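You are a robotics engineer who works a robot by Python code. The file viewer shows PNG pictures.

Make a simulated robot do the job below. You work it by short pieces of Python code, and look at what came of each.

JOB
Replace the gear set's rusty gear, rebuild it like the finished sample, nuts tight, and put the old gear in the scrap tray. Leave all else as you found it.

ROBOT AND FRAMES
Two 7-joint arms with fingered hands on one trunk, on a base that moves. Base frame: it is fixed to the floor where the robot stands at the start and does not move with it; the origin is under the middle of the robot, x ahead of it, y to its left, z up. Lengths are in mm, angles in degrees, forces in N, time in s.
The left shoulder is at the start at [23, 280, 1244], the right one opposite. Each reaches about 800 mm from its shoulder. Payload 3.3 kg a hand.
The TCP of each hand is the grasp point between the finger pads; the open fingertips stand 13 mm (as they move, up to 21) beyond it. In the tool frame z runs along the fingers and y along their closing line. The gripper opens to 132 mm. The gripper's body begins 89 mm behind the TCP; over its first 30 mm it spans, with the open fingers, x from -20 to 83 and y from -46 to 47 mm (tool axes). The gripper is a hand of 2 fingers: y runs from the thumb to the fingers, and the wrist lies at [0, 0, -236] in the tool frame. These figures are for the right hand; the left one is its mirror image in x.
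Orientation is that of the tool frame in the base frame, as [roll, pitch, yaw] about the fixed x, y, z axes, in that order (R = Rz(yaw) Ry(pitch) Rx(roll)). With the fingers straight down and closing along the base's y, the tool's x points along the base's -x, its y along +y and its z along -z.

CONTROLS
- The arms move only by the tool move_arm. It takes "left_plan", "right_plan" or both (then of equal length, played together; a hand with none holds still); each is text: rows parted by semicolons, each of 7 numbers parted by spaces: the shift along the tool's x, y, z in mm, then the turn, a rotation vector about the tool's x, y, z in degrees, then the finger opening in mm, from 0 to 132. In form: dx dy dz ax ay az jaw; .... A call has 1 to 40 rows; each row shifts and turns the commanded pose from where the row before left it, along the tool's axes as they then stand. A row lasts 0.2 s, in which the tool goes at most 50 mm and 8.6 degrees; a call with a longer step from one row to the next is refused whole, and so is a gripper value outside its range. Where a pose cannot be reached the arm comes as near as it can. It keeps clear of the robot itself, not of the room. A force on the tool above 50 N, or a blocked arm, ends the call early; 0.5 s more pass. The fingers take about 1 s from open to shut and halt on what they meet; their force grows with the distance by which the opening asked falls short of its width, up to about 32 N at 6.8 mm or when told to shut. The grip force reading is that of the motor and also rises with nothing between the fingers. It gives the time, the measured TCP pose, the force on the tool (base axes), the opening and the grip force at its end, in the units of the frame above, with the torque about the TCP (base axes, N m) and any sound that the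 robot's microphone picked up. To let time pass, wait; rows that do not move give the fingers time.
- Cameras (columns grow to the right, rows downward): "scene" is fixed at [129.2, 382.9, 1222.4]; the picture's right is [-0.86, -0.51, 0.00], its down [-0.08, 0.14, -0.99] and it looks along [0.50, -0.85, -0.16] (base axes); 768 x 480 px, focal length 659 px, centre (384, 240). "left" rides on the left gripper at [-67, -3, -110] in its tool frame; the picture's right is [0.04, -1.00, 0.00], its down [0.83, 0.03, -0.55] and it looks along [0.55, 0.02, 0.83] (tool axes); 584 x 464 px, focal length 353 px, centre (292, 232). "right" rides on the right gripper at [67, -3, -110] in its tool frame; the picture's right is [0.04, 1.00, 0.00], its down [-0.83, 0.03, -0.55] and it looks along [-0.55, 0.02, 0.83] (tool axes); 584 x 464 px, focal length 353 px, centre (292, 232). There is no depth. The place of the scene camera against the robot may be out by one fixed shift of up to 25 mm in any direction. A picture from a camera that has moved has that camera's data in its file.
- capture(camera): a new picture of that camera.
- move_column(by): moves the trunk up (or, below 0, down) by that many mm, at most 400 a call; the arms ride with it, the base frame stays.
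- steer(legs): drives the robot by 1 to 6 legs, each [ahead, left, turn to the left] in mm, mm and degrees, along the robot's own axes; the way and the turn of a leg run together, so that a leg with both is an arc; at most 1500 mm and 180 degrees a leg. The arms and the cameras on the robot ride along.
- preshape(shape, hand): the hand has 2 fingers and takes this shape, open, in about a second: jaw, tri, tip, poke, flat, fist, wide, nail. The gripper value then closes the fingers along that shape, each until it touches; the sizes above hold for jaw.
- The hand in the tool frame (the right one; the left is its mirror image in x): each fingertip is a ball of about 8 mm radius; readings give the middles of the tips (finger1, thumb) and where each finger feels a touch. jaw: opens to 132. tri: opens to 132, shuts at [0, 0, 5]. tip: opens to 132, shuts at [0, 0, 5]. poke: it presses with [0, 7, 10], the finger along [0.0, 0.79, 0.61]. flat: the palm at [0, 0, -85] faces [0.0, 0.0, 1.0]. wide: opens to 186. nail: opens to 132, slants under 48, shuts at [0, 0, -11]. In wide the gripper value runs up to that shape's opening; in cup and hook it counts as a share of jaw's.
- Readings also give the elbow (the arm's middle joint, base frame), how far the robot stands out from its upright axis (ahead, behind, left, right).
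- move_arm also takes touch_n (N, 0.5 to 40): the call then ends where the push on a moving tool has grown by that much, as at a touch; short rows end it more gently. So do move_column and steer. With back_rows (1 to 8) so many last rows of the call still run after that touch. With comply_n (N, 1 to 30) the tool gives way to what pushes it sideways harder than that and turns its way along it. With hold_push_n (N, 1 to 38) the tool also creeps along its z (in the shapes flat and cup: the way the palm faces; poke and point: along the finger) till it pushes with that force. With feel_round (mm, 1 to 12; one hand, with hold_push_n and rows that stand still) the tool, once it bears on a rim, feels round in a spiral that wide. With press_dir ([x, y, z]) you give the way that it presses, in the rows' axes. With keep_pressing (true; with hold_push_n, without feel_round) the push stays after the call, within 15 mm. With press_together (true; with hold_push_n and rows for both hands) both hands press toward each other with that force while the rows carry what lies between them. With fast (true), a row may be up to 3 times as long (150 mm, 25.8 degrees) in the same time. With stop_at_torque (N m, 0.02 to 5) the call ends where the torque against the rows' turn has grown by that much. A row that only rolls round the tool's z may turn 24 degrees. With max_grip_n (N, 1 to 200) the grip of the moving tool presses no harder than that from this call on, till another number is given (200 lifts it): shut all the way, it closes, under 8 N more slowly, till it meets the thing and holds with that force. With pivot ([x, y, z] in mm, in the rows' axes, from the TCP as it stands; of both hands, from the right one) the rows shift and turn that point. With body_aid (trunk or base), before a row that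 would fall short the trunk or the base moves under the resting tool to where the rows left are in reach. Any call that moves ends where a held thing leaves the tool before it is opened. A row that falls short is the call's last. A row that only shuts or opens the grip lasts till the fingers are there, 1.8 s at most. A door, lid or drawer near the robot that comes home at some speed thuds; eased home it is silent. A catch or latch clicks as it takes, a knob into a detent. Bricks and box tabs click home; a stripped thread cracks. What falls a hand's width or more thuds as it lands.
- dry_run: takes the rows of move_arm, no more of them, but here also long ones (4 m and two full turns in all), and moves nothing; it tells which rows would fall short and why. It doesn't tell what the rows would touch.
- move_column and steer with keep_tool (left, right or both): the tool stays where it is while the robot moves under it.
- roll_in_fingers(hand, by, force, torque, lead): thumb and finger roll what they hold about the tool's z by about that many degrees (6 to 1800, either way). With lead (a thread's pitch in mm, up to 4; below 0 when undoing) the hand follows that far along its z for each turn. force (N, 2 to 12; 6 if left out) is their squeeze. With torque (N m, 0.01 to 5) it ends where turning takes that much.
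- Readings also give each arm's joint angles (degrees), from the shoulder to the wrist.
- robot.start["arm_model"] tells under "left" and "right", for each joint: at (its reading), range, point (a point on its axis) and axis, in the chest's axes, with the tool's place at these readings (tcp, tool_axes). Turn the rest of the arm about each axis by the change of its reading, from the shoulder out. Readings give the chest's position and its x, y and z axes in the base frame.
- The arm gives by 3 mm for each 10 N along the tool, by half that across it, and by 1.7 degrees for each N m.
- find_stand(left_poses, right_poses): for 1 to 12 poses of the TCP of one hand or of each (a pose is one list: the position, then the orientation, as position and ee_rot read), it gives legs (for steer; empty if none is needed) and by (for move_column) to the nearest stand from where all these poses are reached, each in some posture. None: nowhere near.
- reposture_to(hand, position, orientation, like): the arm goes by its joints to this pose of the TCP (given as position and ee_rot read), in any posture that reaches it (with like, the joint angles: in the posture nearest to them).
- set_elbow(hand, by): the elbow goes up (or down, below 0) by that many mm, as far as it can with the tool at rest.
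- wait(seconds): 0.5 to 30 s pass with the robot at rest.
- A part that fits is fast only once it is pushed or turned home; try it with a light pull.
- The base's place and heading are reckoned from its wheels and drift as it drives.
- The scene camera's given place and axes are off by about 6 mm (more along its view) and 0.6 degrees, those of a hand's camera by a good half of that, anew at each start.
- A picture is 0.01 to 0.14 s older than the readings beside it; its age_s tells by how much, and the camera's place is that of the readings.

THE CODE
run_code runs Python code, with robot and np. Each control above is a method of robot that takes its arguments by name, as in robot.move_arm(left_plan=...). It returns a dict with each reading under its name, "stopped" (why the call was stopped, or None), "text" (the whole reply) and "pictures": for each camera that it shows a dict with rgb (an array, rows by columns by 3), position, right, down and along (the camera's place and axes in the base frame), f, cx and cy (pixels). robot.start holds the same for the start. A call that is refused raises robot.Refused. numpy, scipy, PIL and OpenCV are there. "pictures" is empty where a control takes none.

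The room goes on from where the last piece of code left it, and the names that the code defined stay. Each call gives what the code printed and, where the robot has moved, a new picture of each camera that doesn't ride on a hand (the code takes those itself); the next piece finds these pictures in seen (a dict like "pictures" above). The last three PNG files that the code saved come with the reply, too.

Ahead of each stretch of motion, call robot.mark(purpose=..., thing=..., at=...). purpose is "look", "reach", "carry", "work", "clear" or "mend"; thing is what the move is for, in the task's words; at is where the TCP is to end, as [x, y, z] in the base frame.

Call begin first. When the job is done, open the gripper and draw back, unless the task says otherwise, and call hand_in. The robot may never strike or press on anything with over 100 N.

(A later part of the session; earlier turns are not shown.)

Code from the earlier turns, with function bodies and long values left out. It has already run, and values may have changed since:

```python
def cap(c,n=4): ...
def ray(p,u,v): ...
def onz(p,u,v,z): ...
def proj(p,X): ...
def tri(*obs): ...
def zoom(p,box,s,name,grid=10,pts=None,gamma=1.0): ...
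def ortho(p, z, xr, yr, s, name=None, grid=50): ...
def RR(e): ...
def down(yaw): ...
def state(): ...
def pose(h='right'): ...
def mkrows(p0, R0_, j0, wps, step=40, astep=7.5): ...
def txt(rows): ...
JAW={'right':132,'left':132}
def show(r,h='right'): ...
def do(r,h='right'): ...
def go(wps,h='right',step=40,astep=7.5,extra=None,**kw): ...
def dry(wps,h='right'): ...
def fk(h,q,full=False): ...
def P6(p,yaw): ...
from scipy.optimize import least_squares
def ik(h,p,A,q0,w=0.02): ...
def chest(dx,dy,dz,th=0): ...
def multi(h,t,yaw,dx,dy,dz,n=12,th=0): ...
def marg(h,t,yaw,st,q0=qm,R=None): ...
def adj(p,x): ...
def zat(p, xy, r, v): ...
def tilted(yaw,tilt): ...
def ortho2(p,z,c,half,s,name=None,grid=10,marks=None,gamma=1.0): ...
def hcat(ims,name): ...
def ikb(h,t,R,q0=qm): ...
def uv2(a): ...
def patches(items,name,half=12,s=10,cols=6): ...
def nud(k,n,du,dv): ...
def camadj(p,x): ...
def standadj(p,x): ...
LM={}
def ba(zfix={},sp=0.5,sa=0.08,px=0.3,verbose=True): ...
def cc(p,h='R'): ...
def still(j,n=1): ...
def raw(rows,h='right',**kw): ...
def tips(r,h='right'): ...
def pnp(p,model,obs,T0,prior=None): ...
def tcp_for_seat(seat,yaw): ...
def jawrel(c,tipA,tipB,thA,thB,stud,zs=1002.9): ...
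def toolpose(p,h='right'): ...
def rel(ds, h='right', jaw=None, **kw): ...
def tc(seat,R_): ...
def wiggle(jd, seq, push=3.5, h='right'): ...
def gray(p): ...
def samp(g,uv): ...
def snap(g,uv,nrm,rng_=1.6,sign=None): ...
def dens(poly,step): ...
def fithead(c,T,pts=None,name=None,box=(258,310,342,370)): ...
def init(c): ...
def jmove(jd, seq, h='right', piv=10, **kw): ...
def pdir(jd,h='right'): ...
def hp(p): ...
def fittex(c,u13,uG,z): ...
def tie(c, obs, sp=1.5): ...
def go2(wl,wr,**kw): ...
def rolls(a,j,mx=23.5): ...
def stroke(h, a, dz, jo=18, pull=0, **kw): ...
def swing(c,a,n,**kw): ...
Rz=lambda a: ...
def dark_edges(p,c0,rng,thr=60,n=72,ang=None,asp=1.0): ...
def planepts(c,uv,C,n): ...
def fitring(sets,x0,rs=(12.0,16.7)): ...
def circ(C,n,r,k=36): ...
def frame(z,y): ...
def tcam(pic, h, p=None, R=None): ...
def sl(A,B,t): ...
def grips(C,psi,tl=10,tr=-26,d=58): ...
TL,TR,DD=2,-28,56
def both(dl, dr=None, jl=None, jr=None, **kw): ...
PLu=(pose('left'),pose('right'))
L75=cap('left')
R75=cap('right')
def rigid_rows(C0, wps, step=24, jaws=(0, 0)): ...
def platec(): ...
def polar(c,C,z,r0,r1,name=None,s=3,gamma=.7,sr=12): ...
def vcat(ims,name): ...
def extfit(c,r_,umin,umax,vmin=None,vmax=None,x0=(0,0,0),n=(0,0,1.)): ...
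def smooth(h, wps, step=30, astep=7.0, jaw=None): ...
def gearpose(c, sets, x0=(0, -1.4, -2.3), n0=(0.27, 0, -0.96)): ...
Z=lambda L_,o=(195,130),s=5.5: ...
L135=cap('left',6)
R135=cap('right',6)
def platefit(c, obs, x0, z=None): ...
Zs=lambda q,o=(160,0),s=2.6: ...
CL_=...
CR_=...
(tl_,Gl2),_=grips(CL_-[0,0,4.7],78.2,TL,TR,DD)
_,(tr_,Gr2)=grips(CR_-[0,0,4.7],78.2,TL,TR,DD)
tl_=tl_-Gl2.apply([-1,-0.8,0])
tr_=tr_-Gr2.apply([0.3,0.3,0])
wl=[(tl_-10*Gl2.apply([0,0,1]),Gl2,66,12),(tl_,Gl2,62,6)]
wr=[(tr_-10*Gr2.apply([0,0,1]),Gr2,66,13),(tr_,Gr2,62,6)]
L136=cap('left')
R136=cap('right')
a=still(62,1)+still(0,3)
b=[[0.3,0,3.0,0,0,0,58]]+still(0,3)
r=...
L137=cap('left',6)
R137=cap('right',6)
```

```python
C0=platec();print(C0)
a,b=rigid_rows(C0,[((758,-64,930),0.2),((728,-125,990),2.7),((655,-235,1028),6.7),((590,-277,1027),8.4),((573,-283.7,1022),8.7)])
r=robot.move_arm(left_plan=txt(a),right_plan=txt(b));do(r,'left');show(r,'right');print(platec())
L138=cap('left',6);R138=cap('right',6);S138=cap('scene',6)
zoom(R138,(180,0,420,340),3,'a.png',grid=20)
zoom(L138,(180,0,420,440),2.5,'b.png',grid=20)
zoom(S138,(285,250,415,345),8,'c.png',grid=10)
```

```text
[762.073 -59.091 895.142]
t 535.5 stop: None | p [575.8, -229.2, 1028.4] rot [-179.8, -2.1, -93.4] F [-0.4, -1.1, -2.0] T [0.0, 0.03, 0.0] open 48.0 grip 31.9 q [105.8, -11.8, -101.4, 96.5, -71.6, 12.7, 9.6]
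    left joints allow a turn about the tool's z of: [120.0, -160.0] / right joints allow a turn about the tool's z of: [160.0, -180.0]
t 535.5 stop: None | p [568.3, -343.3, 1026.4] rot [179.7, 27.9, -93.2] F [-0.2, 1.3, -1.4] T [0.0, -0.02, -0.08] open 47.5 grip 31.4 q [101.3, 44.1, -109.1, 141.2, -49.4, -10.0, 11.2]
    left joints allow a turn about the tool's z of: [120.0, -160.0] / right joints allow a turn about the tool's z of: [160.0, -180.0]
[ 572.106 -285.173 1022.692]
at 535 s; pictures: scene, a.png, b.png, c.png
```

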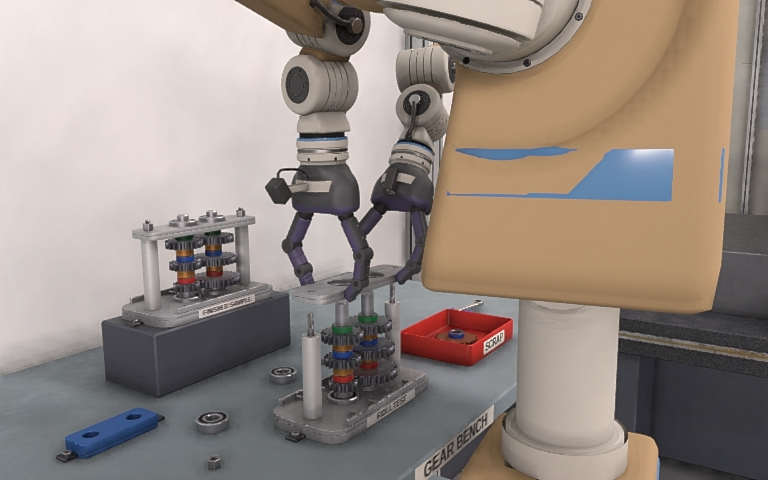

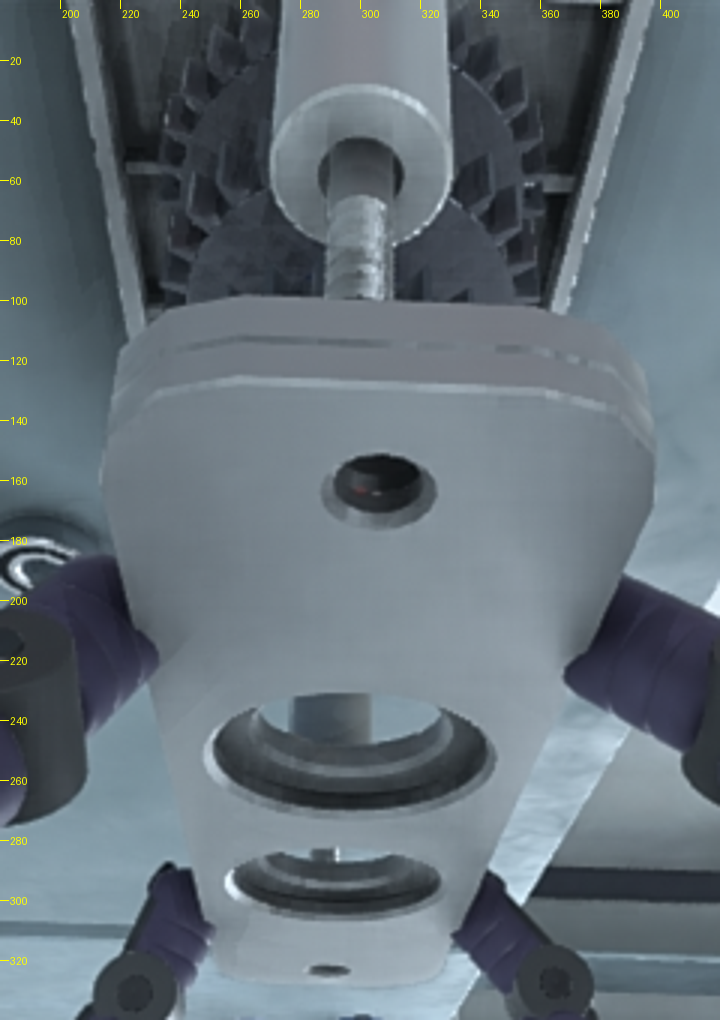

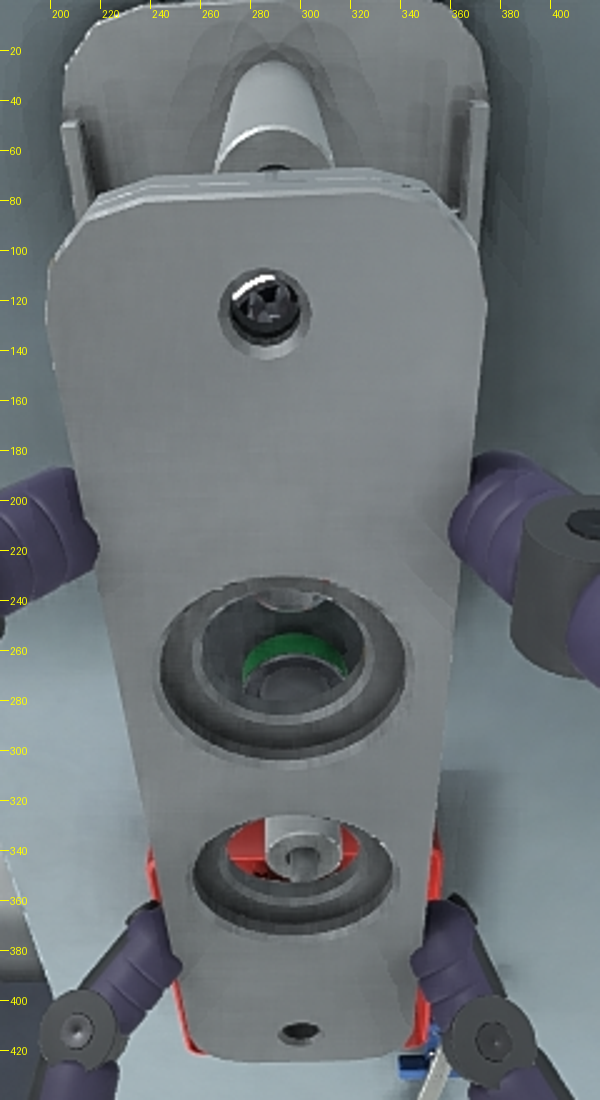

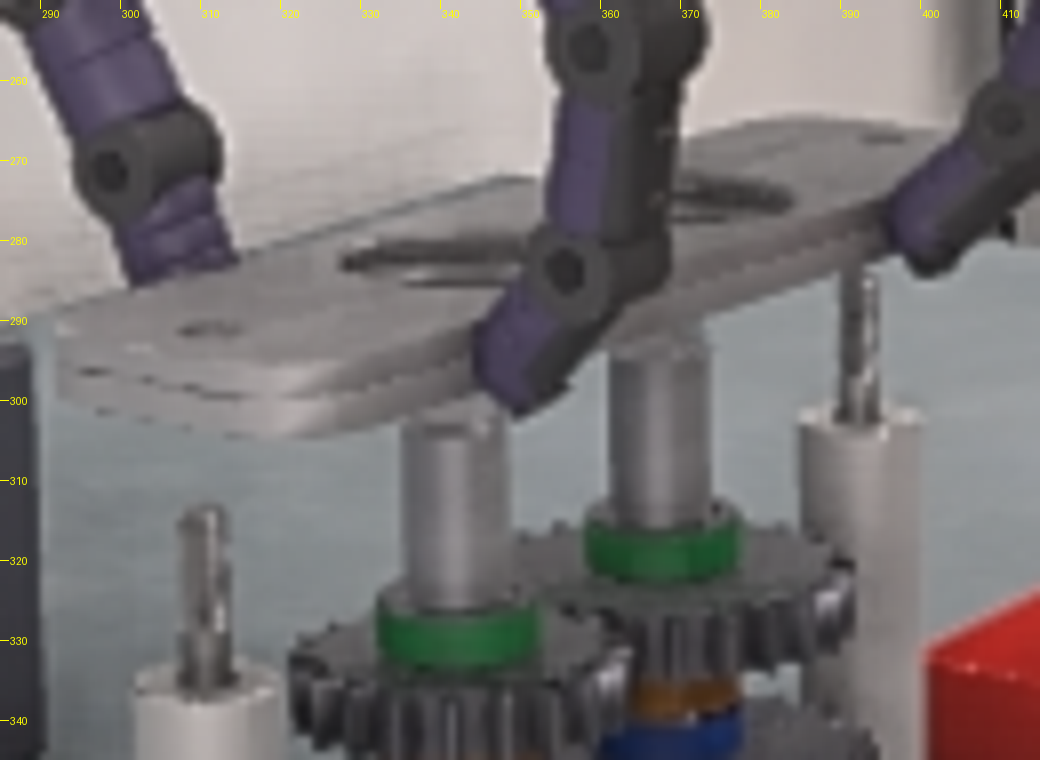

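```python
def off(pic,h,pR,hole,post,zt_):
    c=tcam(pic,h,*pR);return onz(c,*hole,pR[0][2]+zt_)-onz(c,*post,979.7)
zoom(L75,(250,10,330,150),7,'a.png',grid=10);zoom(L138,(250,10,330,150),7,'b.png',grid=10)
oR0=off(R75,'right',PLu[1],(303.6,161.2),(306,42.3),0.3);oR1=off(R138,'right',pose('right'),(306.5,163.5),(300.5,55.3),0.3)
oL0=off(L75,'left',PLu[0],(287,120.5),(288,50.5),-0.3);oL1=off(L138,'left',pose('left'),(286,125),(289.7,50.7),-0.3)
print(oR0,oR1,oR1-oR0);print(oL0,oL1,oL1-oL0)
```

```text
[ 0.237  5.305 47.2  ] [-2.356  1.548 47.   ] [-2.593 -3.756 -0.2  ]
[ -1.453 -11.382  49.4  ] [ -2.604 -13.014  48.4  ] [-1.151 -1.631 -1.   ]
at 535 s; pictures: a.png, b.png
```

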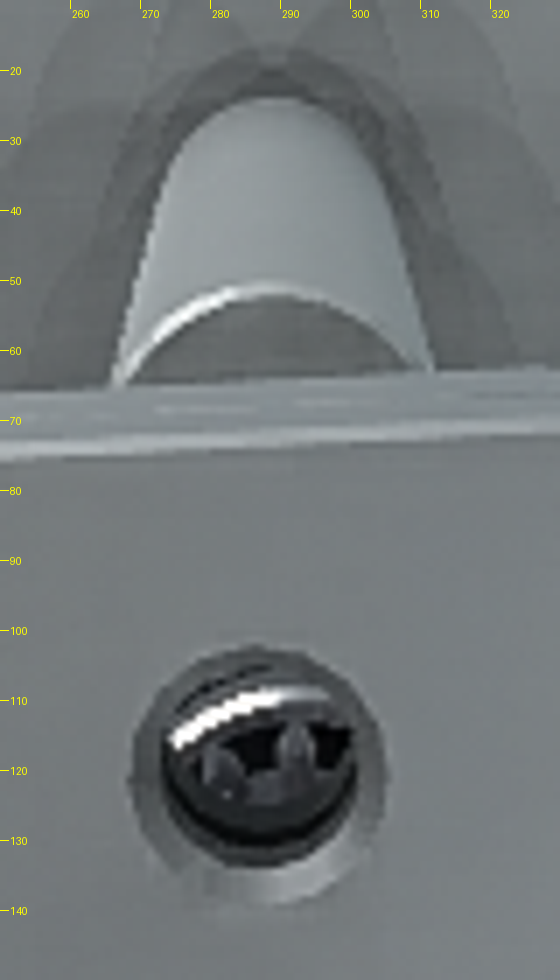

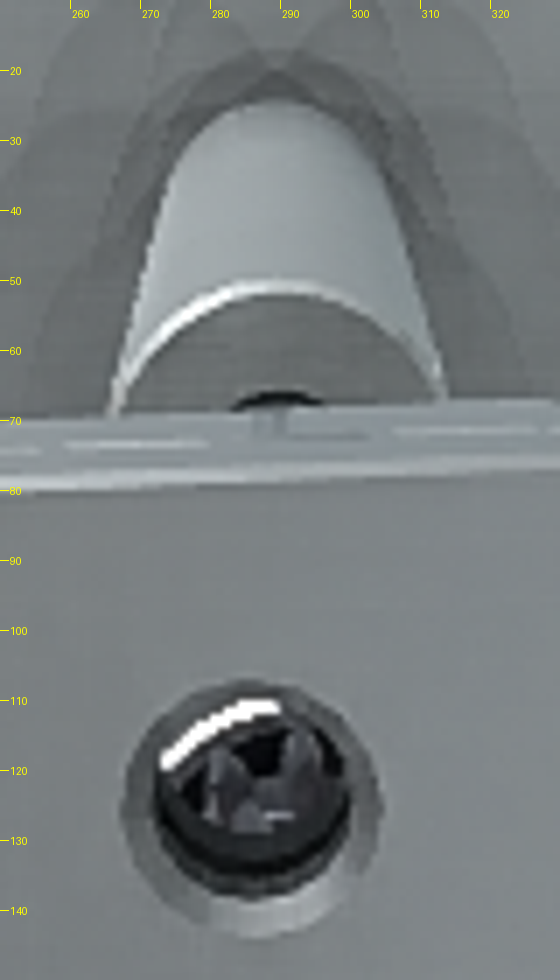

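```python
robot.mark(purpose='work',thing='top plate',at=[577,-227,989])
r=both([([1.4,1.9,-9],2),([0,0,-14],4),([0,0,-19],5)],[([2.5,1.9,-7.5],2),([0,0,-14],4),([0,0,-19],5)],touch_n=4.5);print(platec())
L139=cap('left',6);R139=cap('right',6);S139=cap('scene',6)
zoom(R139,(180,0,420,340),3,'a.png',grid=20)
zoom(L139,(180,0,420,440),2.5,'b.png',grid=20)
zoom(S139,(285,270,415,365),8,'c.png',grid=10)
```

```text
t 538.5 stop: stopped in row 11 (right hand): the force on the tool changed by as much as was asked; the commanded pose now lies on the row's line, as far along as the tool got | p [577.8, -228.4, 987.6] rot [-179.8, -2.1, -93.4] F [1.0, -1.4, -1.8] T [-0.01, -0.01, 0.06] open 48.0 grip 32.2 q [100.1, -12.9, -106.4, 94.3, -68.6, 7.5, 7.9]
    left joints allow a turn about the tool's z of: [90.0, -170.0] / right joints allow a turn about the tool's z of: [170.0, -170.0] / stopped in row 11 (right hand): the force on the tool changed by as much as was asked; the commanded pose now lies on the row's line, as far along as the tool got
t 538.5 stop: stopped in row 11 (right hand): the force on the tool changed by as much as was asked; the commanded pose now lies on the row's line, as far along as the tool got | p [571.6, -342.3, 986.7] rot [179.5, 27.8, -93.1] F [-0.9, 2.1, -0.1] T [0.01, 0.05, 0.03] open 47.7 grip 32.5 q [93.3, 43.4, -112.4, 136.3, -45.5, -15.9, 2.5]
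    left joints allow a turn about the tool's z of: [90.0, -170.0] / right joints allow a turn about the tool's z of: [170.0, -170.0] / stopped in row 11 (right hand): the force on the tool changed by as much as was asked; the commanded pose now lies on the row's line, as far along as the tool got
{'left_fingertips': [[-0.4, 32.5, 5.0], [-0.1, -31.2, 4.1]], 'left_touch': [[-0.3, 26.6, 4.8], [-0.3, -26.4, 3.7]]}
{'right_fingertips': [[0.1, 32.2, 4.8], [0.0, -31.0, 3.9]], 'right_touch': [[-0.5, 28.0, 4.7], [-0.7, -25.9, 3.9]]}
[ 574.745 -284.277  982.44 ]
at 539 s; pictures: scene, a.png, b.png, c.png
```

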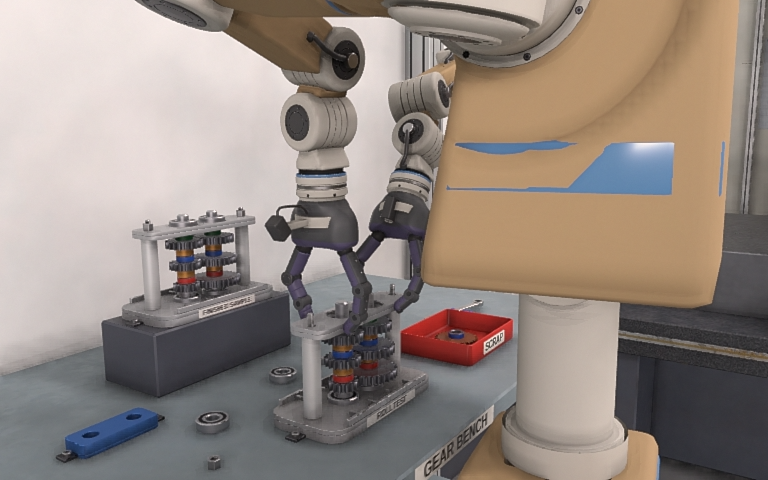

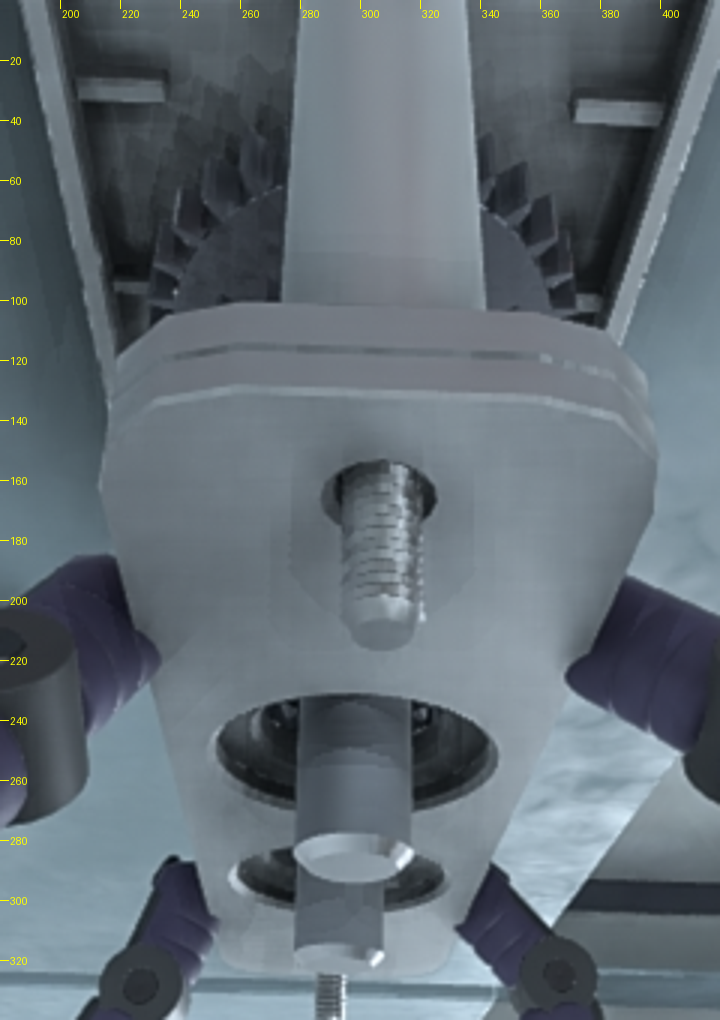

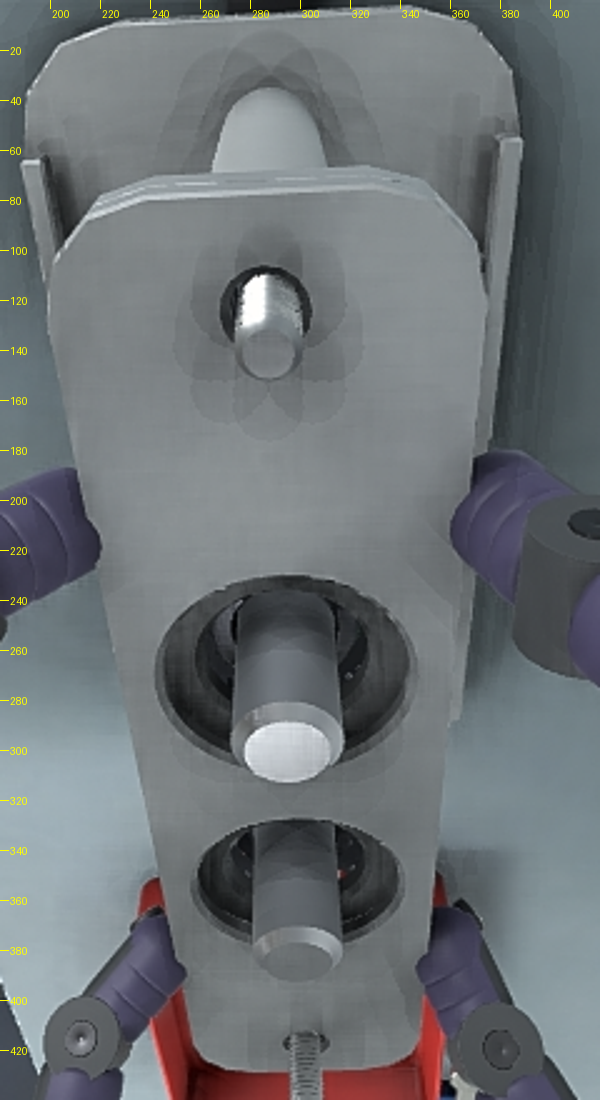

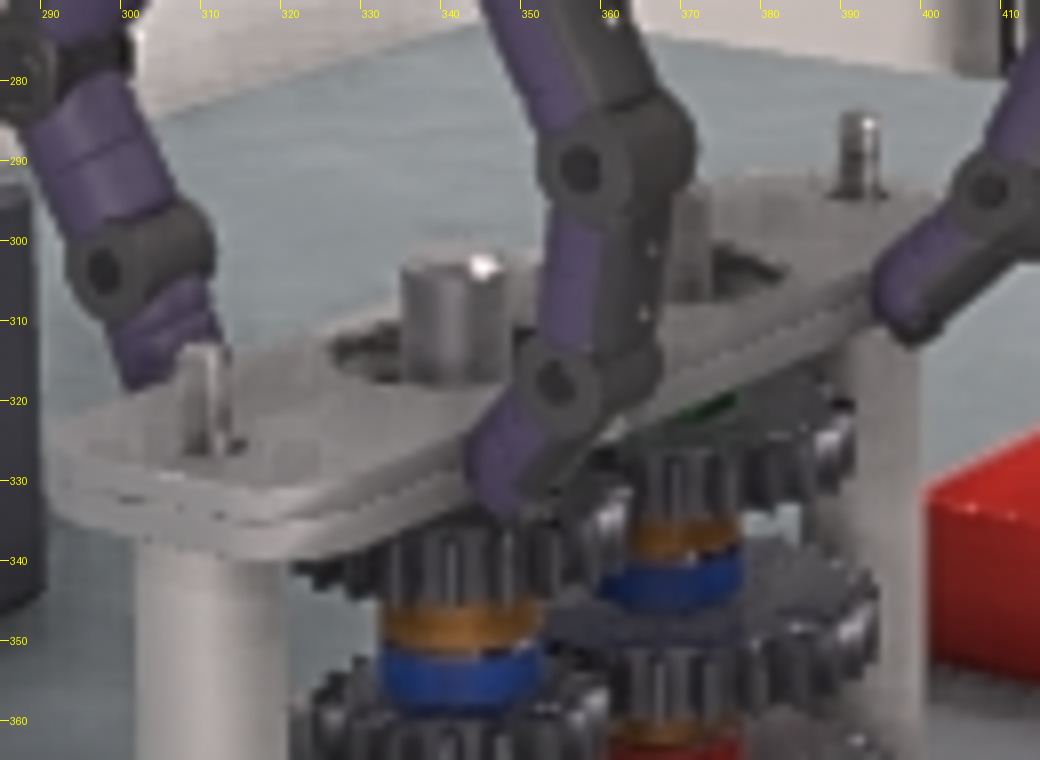

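```python
robot.mark(purpose='clear',thing='top plate',at=[578,-227,1025])
a=still(68,2)+[[0,0,-14,0,0,0,72]]*3
r=robot.move_arm(left_plan=txt(a),right_plan=txt(a));JAW['left']=JAW['right']=72;do(r,'left');show(r,'right')
r=robot.preshape(shape='nail',hand='left');do(r,'left');r=robot.preshape(shape='nail',hand='right');do(r);JAW['left']=JAW['right']=132
RBL=tilted(125,6);RbR=down(131.7)
robot.mark(purpose='reach',thing='top bearings',at=[686,-141,858])
a=smooth('left',[((625,-190,1035),tilted(100,4),80),((678,-146,985),tilted(118,6),47),((686,-141,930),RBL,47),((686,-141,888),RBL,47)],step=30)
b=smooth('right',[((630,-345,1035),tilted(100,-16),80),((698,-312,985),tilted(124,-4),47),((710.3,-304,930),RbR,47),((710.3,-304,888),RbR,47)],step=30)
n=max(len(a),len(b));a+=still(47,n-len(a));b+=still(47,n-len(b))
r=robot.move_arm(left_plan=txt(a),right_plan=txt(b));JAW['left']=JAW['right']=47;do(r,'left');show(r,'right');tips(r,'left');tips(r,'right')
L140=cap('left',6);R140=cap('right',6);S140=cap('scene',6)
zoom(R140,(180,100,420,300),3.5,'a.png',grid=20)
zoom(L140,(180,100,420,300),3.5,'b.png',grid=20)
zoom(S140,(280,270,440,420),6,'c.png',grid=10)
```

```text
t 541.3 stop: None | p [578.5, -225.1, 1030.0] rot [-179.9, -2.1, -93.4] F [-0.7, -0.4, -0.4] T [-0.01, -0.01, -0.03] open 71.3 grip 0.1 q [106.4, -11.2, -103.0, 96.9, -69.9, 13.1, 9.3]
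    left joints allow a turn about the tool's z of: [120.0, -160.0] / right joints allow a turn about the tool's z of: [160.0, -170.0]
t 541.3 stop: None | p [571.6, -359.6, 1023.0] rot [179.8, 27.9, -93.3] F [-0.4, -0.2, 0.2] T [0.01, 0.0, 0.03] open 72.2 grip 0.0 q [99.8, 48.4, -110.0, 140.7, -49.1, -9.7, 6.0]
    left joints allow a turn about the tool's z of: [120.0, -160.0] / right joints allow a turn about the tool's z of: [160.0, -170.0]
t 542.2 stop: None | p [578.4, -226.6, 1029.4] rot [-179.9, -2.1, -93.4] F [-0.2, 0.6, 0.5] T [-0.02, 0.0, -0.01] open 131.6 grip 0.0 q [106.4, -11.3, -103.1, 96.8, -69.8, 13.1, 9.3]
t 543.1 stop: None | p [571.3, -359.8, 1023.0] rot [179.8, 27.9, -93.3] F [-0.7, 0.1, -0.4] T [-0.01, 0.0, 0.02] open 131.1 grip 0.0 q [99.8, 48.4, -110.0, 140.8, -49.0, -9.7, 6.0]
t 546.8 stop: None | p [686.0, -137.8, 888.3] rot [-179.8, -5.9, -54.8] F [0.1, -1.0, -0.3] T [-0.01, 0.03, 0.03] open 47.8 grip 0.0 q [85.0, -0.1, -114.7, 73.8, -59.2, -0.3, 14.4]
    left joints allow a turn about the tool's z of: [200.0, -180.0] / right joints allow a turn about the tool's z of: [240.0, -130.0]
t 546.8 stop: None | p [710.1, -303.5, 887.9] rot [179.9, 0.1, -48.0] F [-0.7, -0.8, -0.4] T [0.02, -0.02, 0.04] open 48.0 grip 0.1 q [91.1, -1.7, -127.4, 72.4, -54.0, 11.2, -48.1]
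    left joints allow a turn about the tool's z of: [200.0, -180.0] / right joints allow a turn about the tool's z of: [240.0, -130.0]
{'left_fingertips': [[0.1, 30.8, -11.4], [-0.1, -31.9, -10.8]]}
{'right_fingertips': [[-0.2, 31.2, -11.8], [-0.2, -31.8, -10.5]]}
at 547 s; pictures: scene, a.png, b.png, c.png
```

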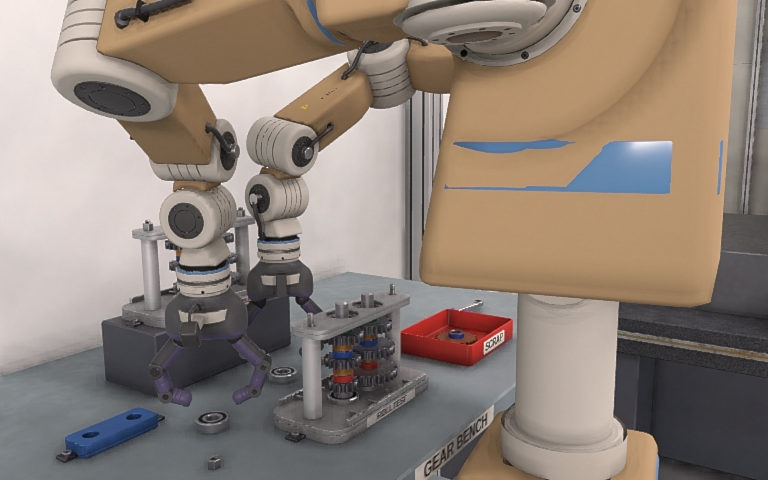

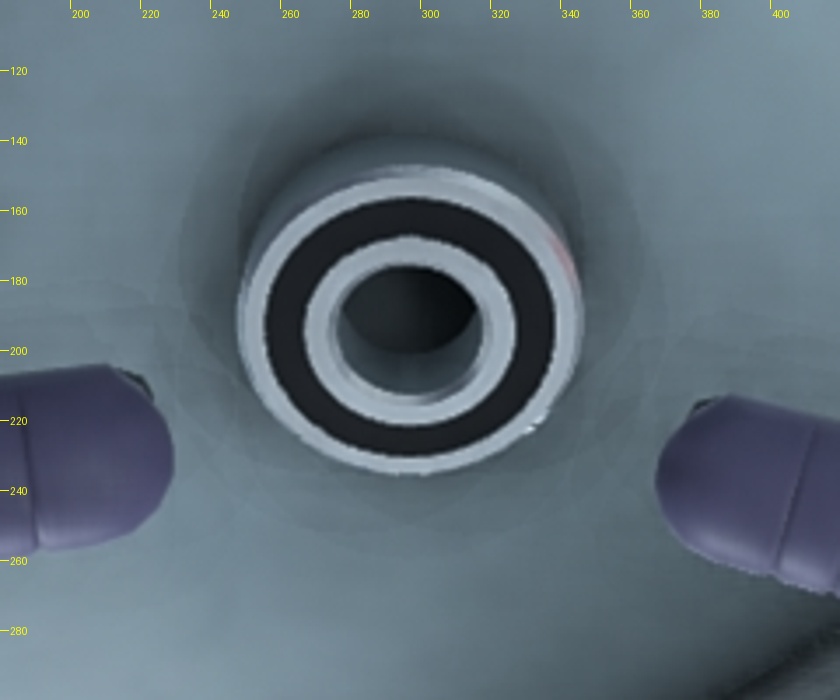

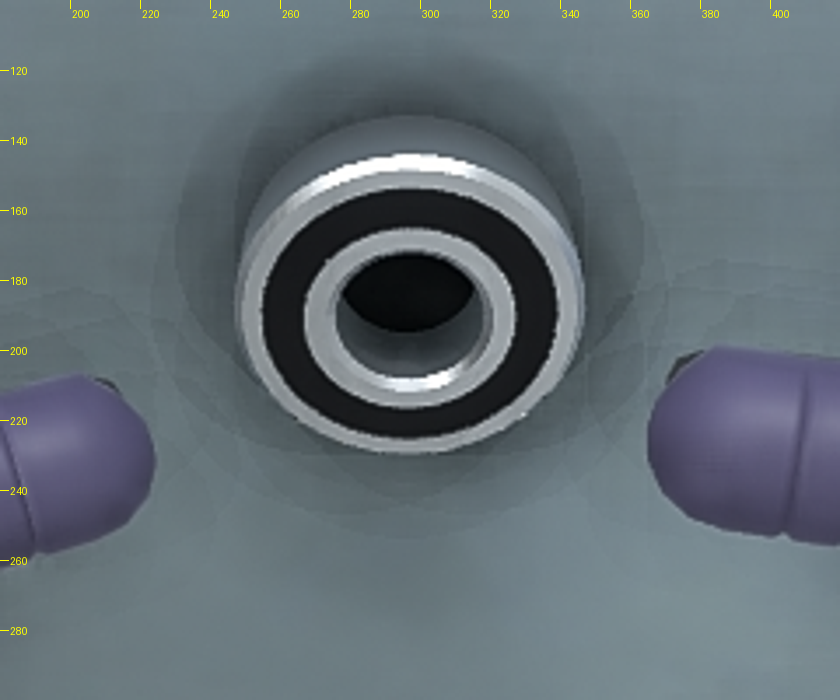

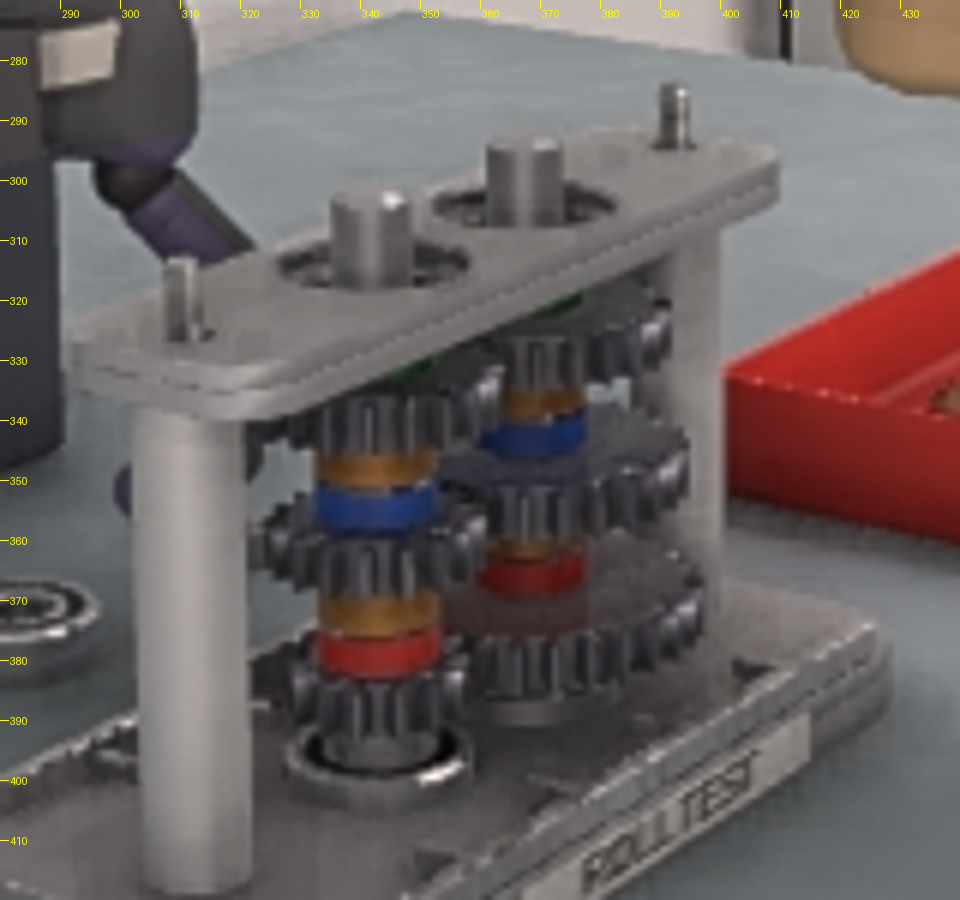

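```python
def ring(pic,h,uv,rng,asp,x0,**kw):
    i_,o_=dark_edges(pic,uv,rng,70,asp=asp,**kw);c=tcam(pic,h);p,R=pose(h)
    return fitring([(c,i_,12.0),(c,o_,16.7)],list(p+R.apply(x0))+[.01,.01])
bl,_=ring(L140,'left',(297,190),(25,47),0.86,(0,0,16));br,_=ring(R140,'right',(297,193.5),(25,47),0.89,(0,0,16))
pl,Rl_=pose('left');pr,Rr_=pose('right')
el=bl-[0,0,3.3]-(pl+Rl_.apply([-1,-1.2,-11]));er=br-[0,0,3.3]-(pr+Rr_.apply([0,-0.6,-11]));print(el,er)
r=both([([el[0],el[1],el[2]*.6],2),([0,0,el[2]*.4],3)],[([er[0],er[1],er[2]*.6],2),([0,0,er[2]*.4],3)],touch_n=3)
bl,_=ring(cap('left'),'left',(294,235),(28,58),0.8,(0,0,-14));br,_=ring(cap('right'),'right',(299,238),(28,58),0.82,(0,0,-14))
pl,Rl_=pose('left');pr,Rr_=pose('right');print(Rl_.inv().apply(bl-pl),Rr_.inv().apply(br-pr))
```

```text
[ 688.9 -137.6  872.1] [-0.002 -0.     1.   ] tilt 0.1 rms 0.132
[ 711.4 -303.4  873. ] [ 0.    -0.002  1.   ] tilt 0.1 rms 0.239
[  3.209  -2.177 -30.392] [  0.814  -0.307 -29.244]
t 548.9 stop: stopped in row 5 (left hand): the force on the tool changed by as much as was asked; the commanded pose now lies on the row's line, as far along as the tool got | p [689.9, -142.3, 858.0] rot [-179.9, -5.9, -54.8] F [0.0, 0.3, 0.7] T [0.01, 0.01, 0.05] open 48.3 grip 0.0 q [80.9, -3.0, -117.0, 66.1, -56.2, 0.2, 10.8]
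    left joints allow a turn about the tool's z of: [200.0, -220.0] / right joints allow a turn about the tool's z of: [250.0, -130.0] / stopped in row 5 (left hand): the force on the tool changed by as much as was asked; the commanded pose now lies on the row's line, as far along as the tool got
t 548.9 stop: stopped in row 5 (left hand): the force on the tool changed by as much as was asked; the commanded pose now lies on the row's line, as far along as the tool got | p [710.8, -302.8, 860.4] rot [179.9, 0.1, -48.0] F [-0.5, 0.2, -0.3] T [-0.01, 0.01, -0.03] open 48.0 grip 0.1 q [86.9, -3.4, -129.4, 67.3, -51.9, 10.8, -50.0]
    left joints allow a turn about the tool's z of: [200.0, -220.0] / right joints allow a turn about the tool's z of: [250.0, -130.0] / stopped in row 5 (left hand): the force on the tool changed by as much as was asked; the commanded pose now lies on the row's line, as far along as the tool got
{'left_fingertips': [[-0.3, 31.9, -11.2], [-0.1, -31.9, -10.8]], 'left_touch': [[-4.6, 27.9, -2.2], None]}
{'right_fingertips': [[-0.2, 31.2, -11.8], [-0.2, -31.8, -10.5]]}
[ 687.8 -138.1  871.7] [ 0.022 -0.016  1.   ] tilt 1.6 rms 0.083
[ 711.8 -303.4  873.8] [-0.002  0.002  1.   ] tilt 0.1 rms 0.204
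[ -3.198  -0.73  -14.09 ] [  1.086  -0.324 -13.445]
at 549 s; pictures: scene
```

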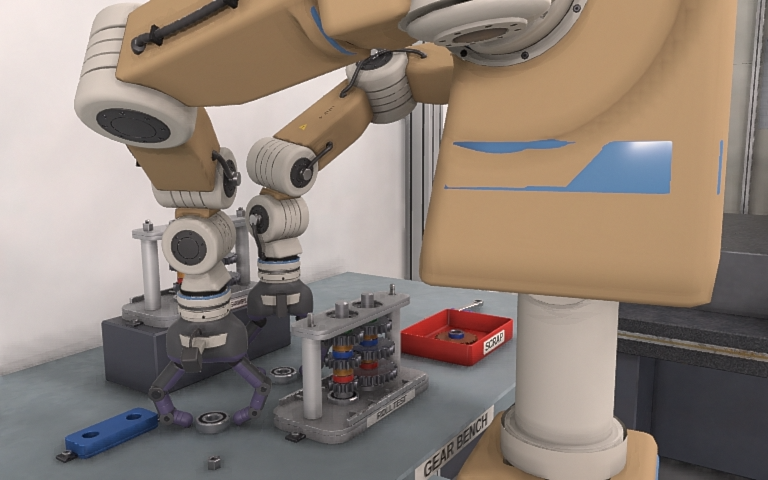

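```python
import inspect
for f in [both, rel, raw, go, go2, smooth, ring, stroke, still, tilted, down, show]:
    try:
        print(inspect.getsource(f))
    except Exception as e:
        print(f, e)
pl=cap('left','L200'); pr=cap('right','R200'); ps=cap('scene','S200')
print(pose('left')); print(pose('right')); print(JAW)
```

```text
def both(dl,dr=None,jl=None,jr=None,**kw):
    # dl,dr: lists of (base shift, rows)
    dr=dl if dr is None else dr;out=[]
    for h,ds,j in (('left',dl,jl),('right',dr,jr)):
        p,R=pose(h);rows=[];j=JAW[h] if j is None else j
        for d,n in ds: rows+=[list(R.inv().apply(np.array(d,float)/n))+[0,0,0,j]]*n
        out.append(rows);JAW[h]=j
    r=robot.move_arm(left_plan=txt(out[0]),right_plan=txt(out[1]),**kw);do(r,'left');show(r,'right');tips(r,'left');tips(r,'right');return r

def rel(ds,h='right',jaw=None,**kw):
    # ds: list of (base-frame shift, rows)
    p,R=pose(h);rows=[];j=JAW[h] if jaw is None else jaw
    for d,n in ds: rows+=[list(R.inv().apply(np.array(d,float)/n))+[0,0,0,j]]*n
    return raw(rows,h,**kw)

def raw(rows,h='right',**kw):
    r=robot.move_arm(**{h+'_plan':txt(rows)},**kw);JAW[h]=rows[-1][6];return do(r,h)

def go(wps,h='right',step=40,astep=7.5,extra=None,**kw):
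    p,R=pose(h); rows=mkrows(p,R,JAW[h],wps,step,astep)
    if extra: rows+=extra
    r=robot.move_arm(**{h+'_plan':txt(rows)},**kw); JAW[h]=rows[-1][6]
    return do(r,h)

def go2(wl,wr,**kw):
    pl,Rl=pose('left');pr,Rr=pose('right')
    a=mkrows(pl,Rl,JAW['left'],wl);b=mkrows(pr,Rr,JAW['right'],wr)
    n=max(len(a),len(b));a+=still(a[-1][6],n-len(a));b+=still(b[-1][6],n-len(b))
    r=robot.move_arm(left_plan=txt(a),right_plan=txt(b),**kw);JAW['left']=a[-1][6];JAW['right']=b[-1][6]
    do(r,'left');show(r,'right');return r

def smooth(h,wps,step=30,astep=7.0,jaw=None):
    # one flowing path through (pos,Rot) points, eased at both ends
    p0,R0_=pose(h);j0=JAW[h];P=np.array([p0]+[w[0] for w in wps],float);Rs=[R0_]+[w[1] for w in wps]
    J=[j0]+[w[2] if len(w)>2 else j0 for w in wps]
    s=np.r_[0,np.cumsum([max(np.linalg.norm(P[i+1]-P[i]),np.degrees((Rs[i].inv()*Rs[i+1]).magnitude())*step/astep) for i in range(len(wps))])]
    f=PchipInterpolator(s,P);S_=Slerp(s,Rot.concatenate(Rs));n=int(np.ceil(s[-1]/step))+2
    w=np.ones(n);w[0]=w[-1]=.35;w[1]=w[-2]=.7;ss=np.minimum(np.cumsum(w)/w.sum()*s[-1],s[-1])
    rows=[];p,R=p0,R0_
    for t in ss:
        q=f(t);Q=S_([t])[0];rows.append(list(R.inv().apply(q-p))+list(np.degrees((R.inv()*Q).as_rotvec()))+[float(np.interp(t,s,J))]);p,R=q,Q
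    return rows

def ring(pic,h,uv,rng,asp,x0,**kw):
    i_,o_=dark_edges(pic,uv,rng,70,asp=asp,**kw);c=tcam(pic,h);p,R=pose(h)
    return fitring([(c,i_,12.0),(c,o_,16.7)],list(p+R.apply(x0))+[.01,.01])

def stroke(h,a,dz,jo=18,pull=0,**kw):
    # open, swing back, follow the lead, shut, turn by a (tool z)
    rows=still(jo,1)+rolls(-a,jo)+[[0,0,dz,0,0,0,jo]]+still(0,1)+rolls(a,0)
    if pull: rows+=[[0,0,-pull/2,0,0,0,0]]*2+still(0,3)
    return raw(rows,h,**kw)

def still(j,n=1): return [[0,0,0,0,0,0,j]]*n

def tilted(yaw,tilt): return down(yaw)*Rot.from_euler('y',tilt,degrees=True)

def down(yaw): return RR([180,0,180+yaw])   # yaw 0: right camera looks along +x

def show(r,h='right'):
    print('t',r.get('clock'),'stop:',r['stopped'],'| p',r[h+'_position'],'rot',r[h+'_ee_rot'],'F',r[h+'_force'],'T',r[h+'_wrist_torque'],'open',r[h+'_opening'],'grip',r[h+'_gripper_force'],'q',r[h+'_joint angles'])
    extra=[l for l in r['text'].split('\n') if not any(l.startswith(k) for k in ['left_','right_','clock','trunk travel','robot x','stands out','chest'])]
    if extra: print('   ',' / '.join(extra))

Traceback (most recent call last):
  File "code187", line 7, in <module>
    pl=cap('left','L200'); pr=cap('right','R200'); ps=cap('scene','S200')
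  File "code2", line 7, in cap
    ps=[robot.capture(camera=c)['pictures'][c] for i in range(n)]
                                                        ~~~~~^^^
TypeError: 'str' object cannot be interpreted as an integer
at 549 s; pictures: none, as the robot has not moved
```

```python
pl=cap('left',3); pr=cap('right',3); ps=cap('scene',3)
print(pose('left')); print(pose('right')); print(JAW)
from PIL import Image
for n,p in (('a',pl),('b',pr),('c',ps)):
    Image.fromarray(np.clip(p['rgb'],0,255).astype(np.uint8)).save(n+'.png')
```

```text
(array([ 689.9, -142.3,  858. ]), Rotation.from_matrix(array([[ 0.573, -0.817,  0.061],
                            [-0.813, -0.577, -0.083],
                            [ 0.103, -0.002, -0.995]])))
(array([ 710.8, -302.8,  860.4]), Rotation.from_matrix(array([[ 0.669, -0.743, -0.002],
                            [-0.743, -0.669,  0.   ],
                            [-0.002,  0.002, -1.   ]])))
{'right': 47, 'left': 47}
at 549 s; pictures: a.png, b.png, c.png
```

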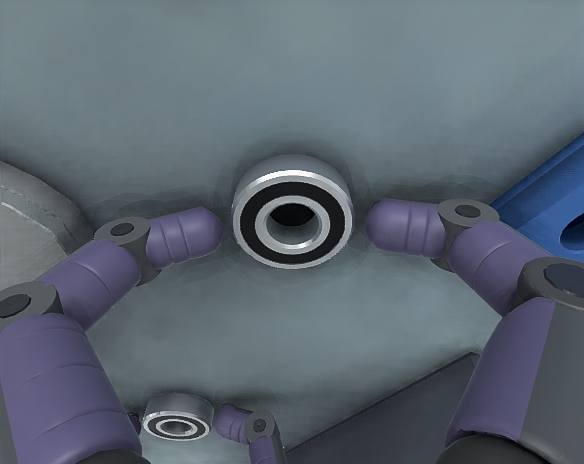

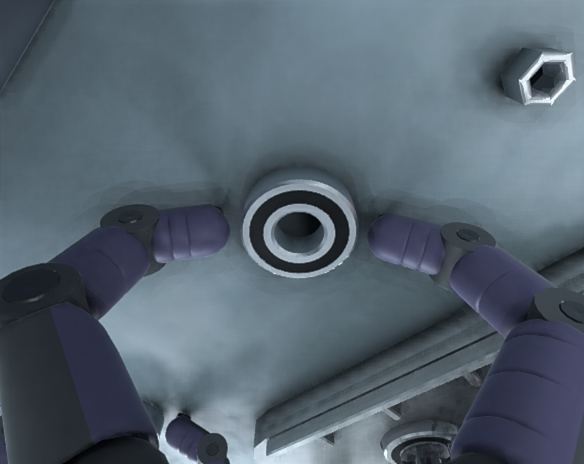

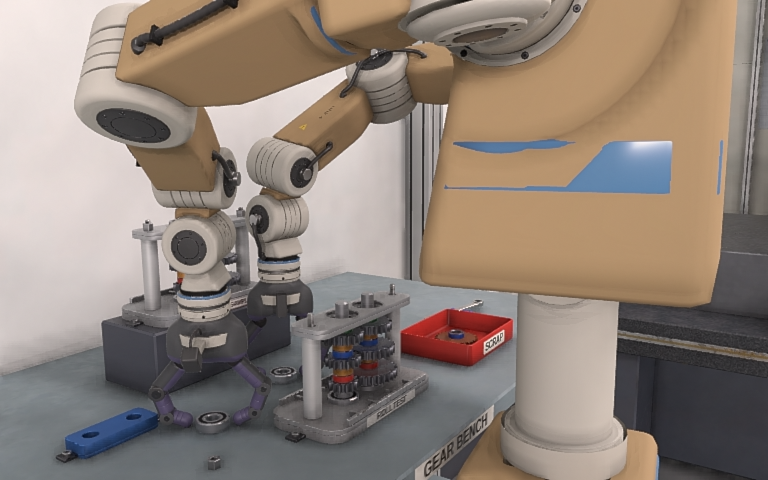

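```python
robot.mark(purpose='reach',thing='top bearings',at=[688.5,-140.4,858])
a=[[-2.3,0,0,0,0,0,47]]+still(0,3)
b=[[1.0,0,2.0,0,0,0,47]]+still(0,3)
r=robot.move_arm(left_plan=txt(a),right_plan=txt(b),max_grip_n=22);JAW['left']=JAW['right']=0
do(r,'left');show(r,'right');tips(r,'left');tips(r,'right')
pl=cap('left',3); pr=cap('right',3)
for h,p,uv in (('left',pl,(294,232)),('right',pr,(299,233))):
    C,n=ring(p,h,uv,(28,58),0.8,(0,0,-14));P,R=pose(h);print(h,R.inv().apply(C-P).round(1),R.inv().apply(n).round(3))
Image.fromarray(np.hstack([pl['rgb'],pr['rgb']])).save('a.png')
```

```text
t 550.4 stop: None | p [688.3, -141.2, 857.8] rot [-179.9, -5.9, -54.8] F [0.3, -0.2, -0.3] T [0.03, 0.01, -0.04] open 33.9 grip 21.8 q [80.8, -2.5, -117.0, 66.7, -56.1, -0.1, 10.8]
    left joints allow a turn about the tool's z of: [200.0, -220.0] / right joints allow a turn about the tool's z of: [250.0, -130.0]
t 550.4 stop: None | p [712.4, -304.2, 859.2] rot [179.9, 0.1, -48.0] F [0.2, 0.7, -0.5] T [0.0, 0.02, 0.03] open 33.7 grip 21.6 q [86.6, -3.4, -129.6, 66.8, -51.7, 10.9, -50.4]
    left joints allow a turn about the tool's z of: [200.0, -220.0] / right joints allow a turn about the tool's z of: [250.0, -130.0]
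{'left_fingertips': [[0.2, 24.1, -12.8], [0.2, -24.9, -12.3]], 'left_touch': [[-0.7, 19.3, -10.0], [-0.9, -19.7, -11.1]]}
{'right_fingertips': [[-0.4, 23.6, -12.6], [0.5, -26.7, -12.0]], 'right_touch': [[-0.3, 19.6, -9.9], [0.8, -19.6, -11.0]]}
[ 687.7 -137.8  873. ] [-0.     0.013  1.   ] tilt 0.7 rms 0.1
left [ -1.6  -1.5 -15.4] [ 0.092 -0.009 -0.996]
[ 713.  -303.4  874.9] [0.005 0.022 1.   ] tilt 1.3 rms 0.198
right [ -0.2  -1.  -15.7] [-0.015 -0.017 -1.   ]
at 550 s; pictures: scene, a.png
```

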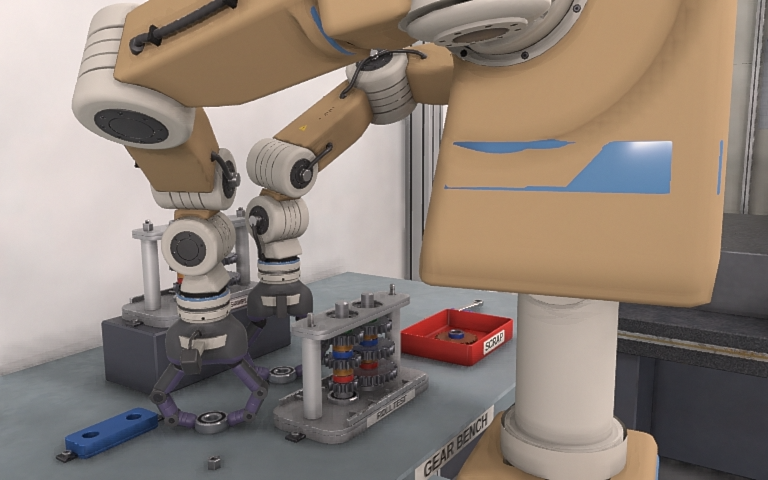

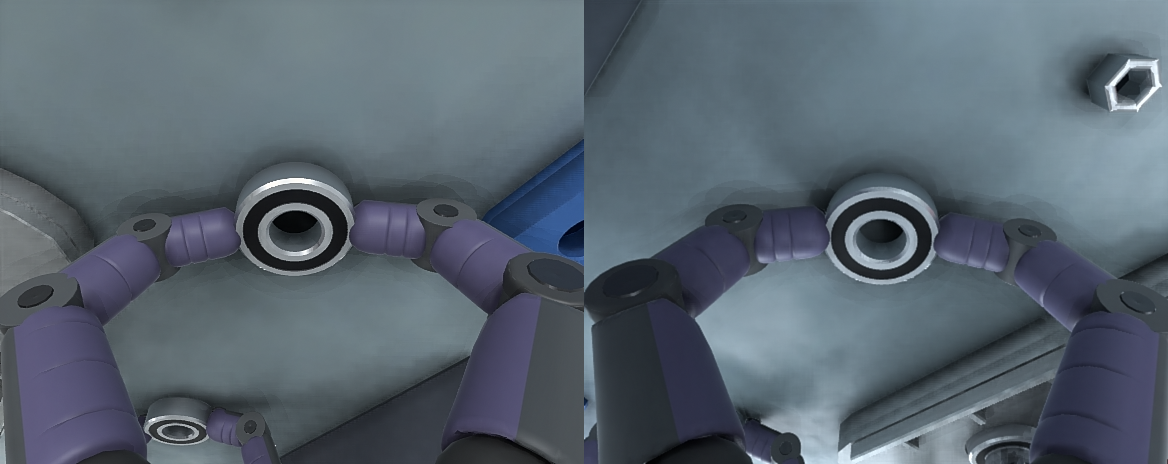

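```python
pl_,Rl=pose('left');pr_,Rr=pose('right')
BL=np.array([-1.6,-1.5,-15.4]);BR=np.array([-0.2,-1.0,-15.7])
RBL2=RBL
tgtL=np.array([LM['shL'][0],LM['shL'][1],1024.0])-RBL2.apply(BL)
print(tgtL)
a=smooth('left',[(pl_+[0,0,35],RBL2),((678,-165,1000),RBL2),((625,-215,1036),RBL2),(tgtL+[3,3,14],RBL2),(tgtL,RBL2)],step=28)
b=smooth('right',[(pr_+[0,0,35],RbR),((705,-345,980),RbR),((690,-385,1035),RbR)],step=22)
print(len(a),len(b))
n=max(len(a),len(b));a+=still(0,n-len(a));b+=still(0,n-len(b))
print(robot.dry_run(left_plan=txt(a),right_plan=txt(b))['text'])
```

```text
[ 575.851 -260.409 1008.852]
13 12
every row is in reach
left fingertips at the last pose, as now bent (base frame): [[555.0, -272.0, 1021.0], [595.0, -244.0, 1021.0]]
right fingertips at the last pose, as now bent (base frame): [[670.0, -401.0, 1046.0], [708.0, -368.0, 1046.0]]
at 550 s; pictures: scene
```

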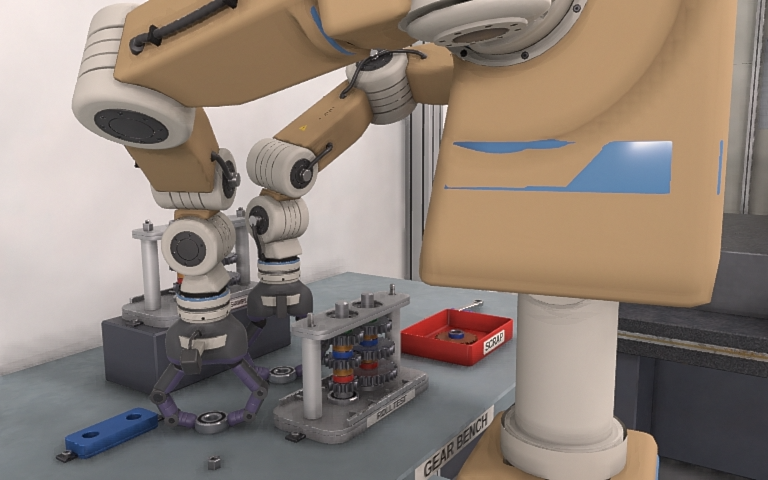

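```python
robot.mark(purpose='carry',thing='left top bearing',at=[575.9,-260.4,1008.9])
r=robot.move_arm(left_plan=txt(a),right_plan=txt(b));do(r,'left');show(r,'right')
pl=cap('left',3); pr=cap('right',3); ps=cap('scene',4)
for h,p,uv in (('left',pl,(294,228)),('right',pr,(299,229))):
    try:
        C,n=ring(p,h,uv,(28,58),0.8,(0,0,-14));P,R=pose(h);print(h,R.inv().apply(C-P).round(1),R.inv().apply(n).round(3))
    except Exception as e: print(e)
Image.fromarray(np.hstack([pl['rgb'],pr['rgb']])).save('a.png')
zoom(ps,(290,260,410,350),8,'b.png')
c=tcam(pl,'left');print({k:proj(c,LM[k]).round(1) for k in LM})
```

```text
t 554.2 stop: None | p [577.1, -258.9, 1009.3] rot [179.8, -6.0, -55.2] F [0.0, -1.2, -0.5] T [-0.01, -0.01, 0.03] open 33.6 grip 21.7 q [102.2, -15.3, -103.1, 95.3, -68.7, 5.1, 49.8]
    left joints allow a turn about the tool's z of: [50.0, -120.0] / right joints allow a turn about the tool's z of: [220.0, -140.0]
t 554.2 stop: None | p [688.5, -386.5, 1035.5] rot [-179.7, 0.1, -48.5] F [-0.1, -1.0, -1.3] T [-0.03, -0.01, 0.01] open 32.9 grip 21.5 q [112.9, 19.7, -118.3, 104.5, -65.1, 15.3, -42.3]
    left joints allow a turn about the tool's z of: [50.0, -120.0] / right joints allow a turn about the tool's z of: [220.0, -140.0]
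[ 576.5 -255.6 1024.3] [-0.001  0.018  1.   ] tilt 1.1 rms 0.054
left [ -1.4  -1.3 -15.2] [ 0.089 -0.006 -0.996]
[ 689.  -386.1 1051. ] [0.001 0.013 1.   ] tilt 0.7 rms 0.113
right [  0.   -0.7 -15.5] [-0.01  -0.015 -1.   ]
{'bsA': array([ 931. , -162.2]), 'bsB': array([658.3,  54. ]), 'clL': array([391.6, -66.2]), 'clR': array([191.5, 225.4]), 'hA': array([866.1, -95.9]), 'hB': array([727.5,  11.9]), 'new': array([1730.1, -572. ]), 'ring': array([311.6, 412.7]), 'rs1': array([151.7, 380.8]), 'rs2': array([144.2, 389. ]), 'sclL': array([745.3, 279. ]), 'sclR': array([443.9, 411.2]), 'shL': array([289.5, 198.3]), 'shR': array([217.9, 282.1]), 'sshL': array([781.6, 595.5]), 'sshR': array([654.7, 605.3]), 'studL': array([414.2,  49.5]), 'studR': array([164.2, 342.5]), 'w13': array([252.6, 384.4]), 'b1': array([171. , 382.7]), 'b2': array([140.1, 372.8]), 'b3': array([153. , 400.9]), 'b4': array([123.6, 392.4])}
at 554 s; pictures: scene, a.png, b.png
```

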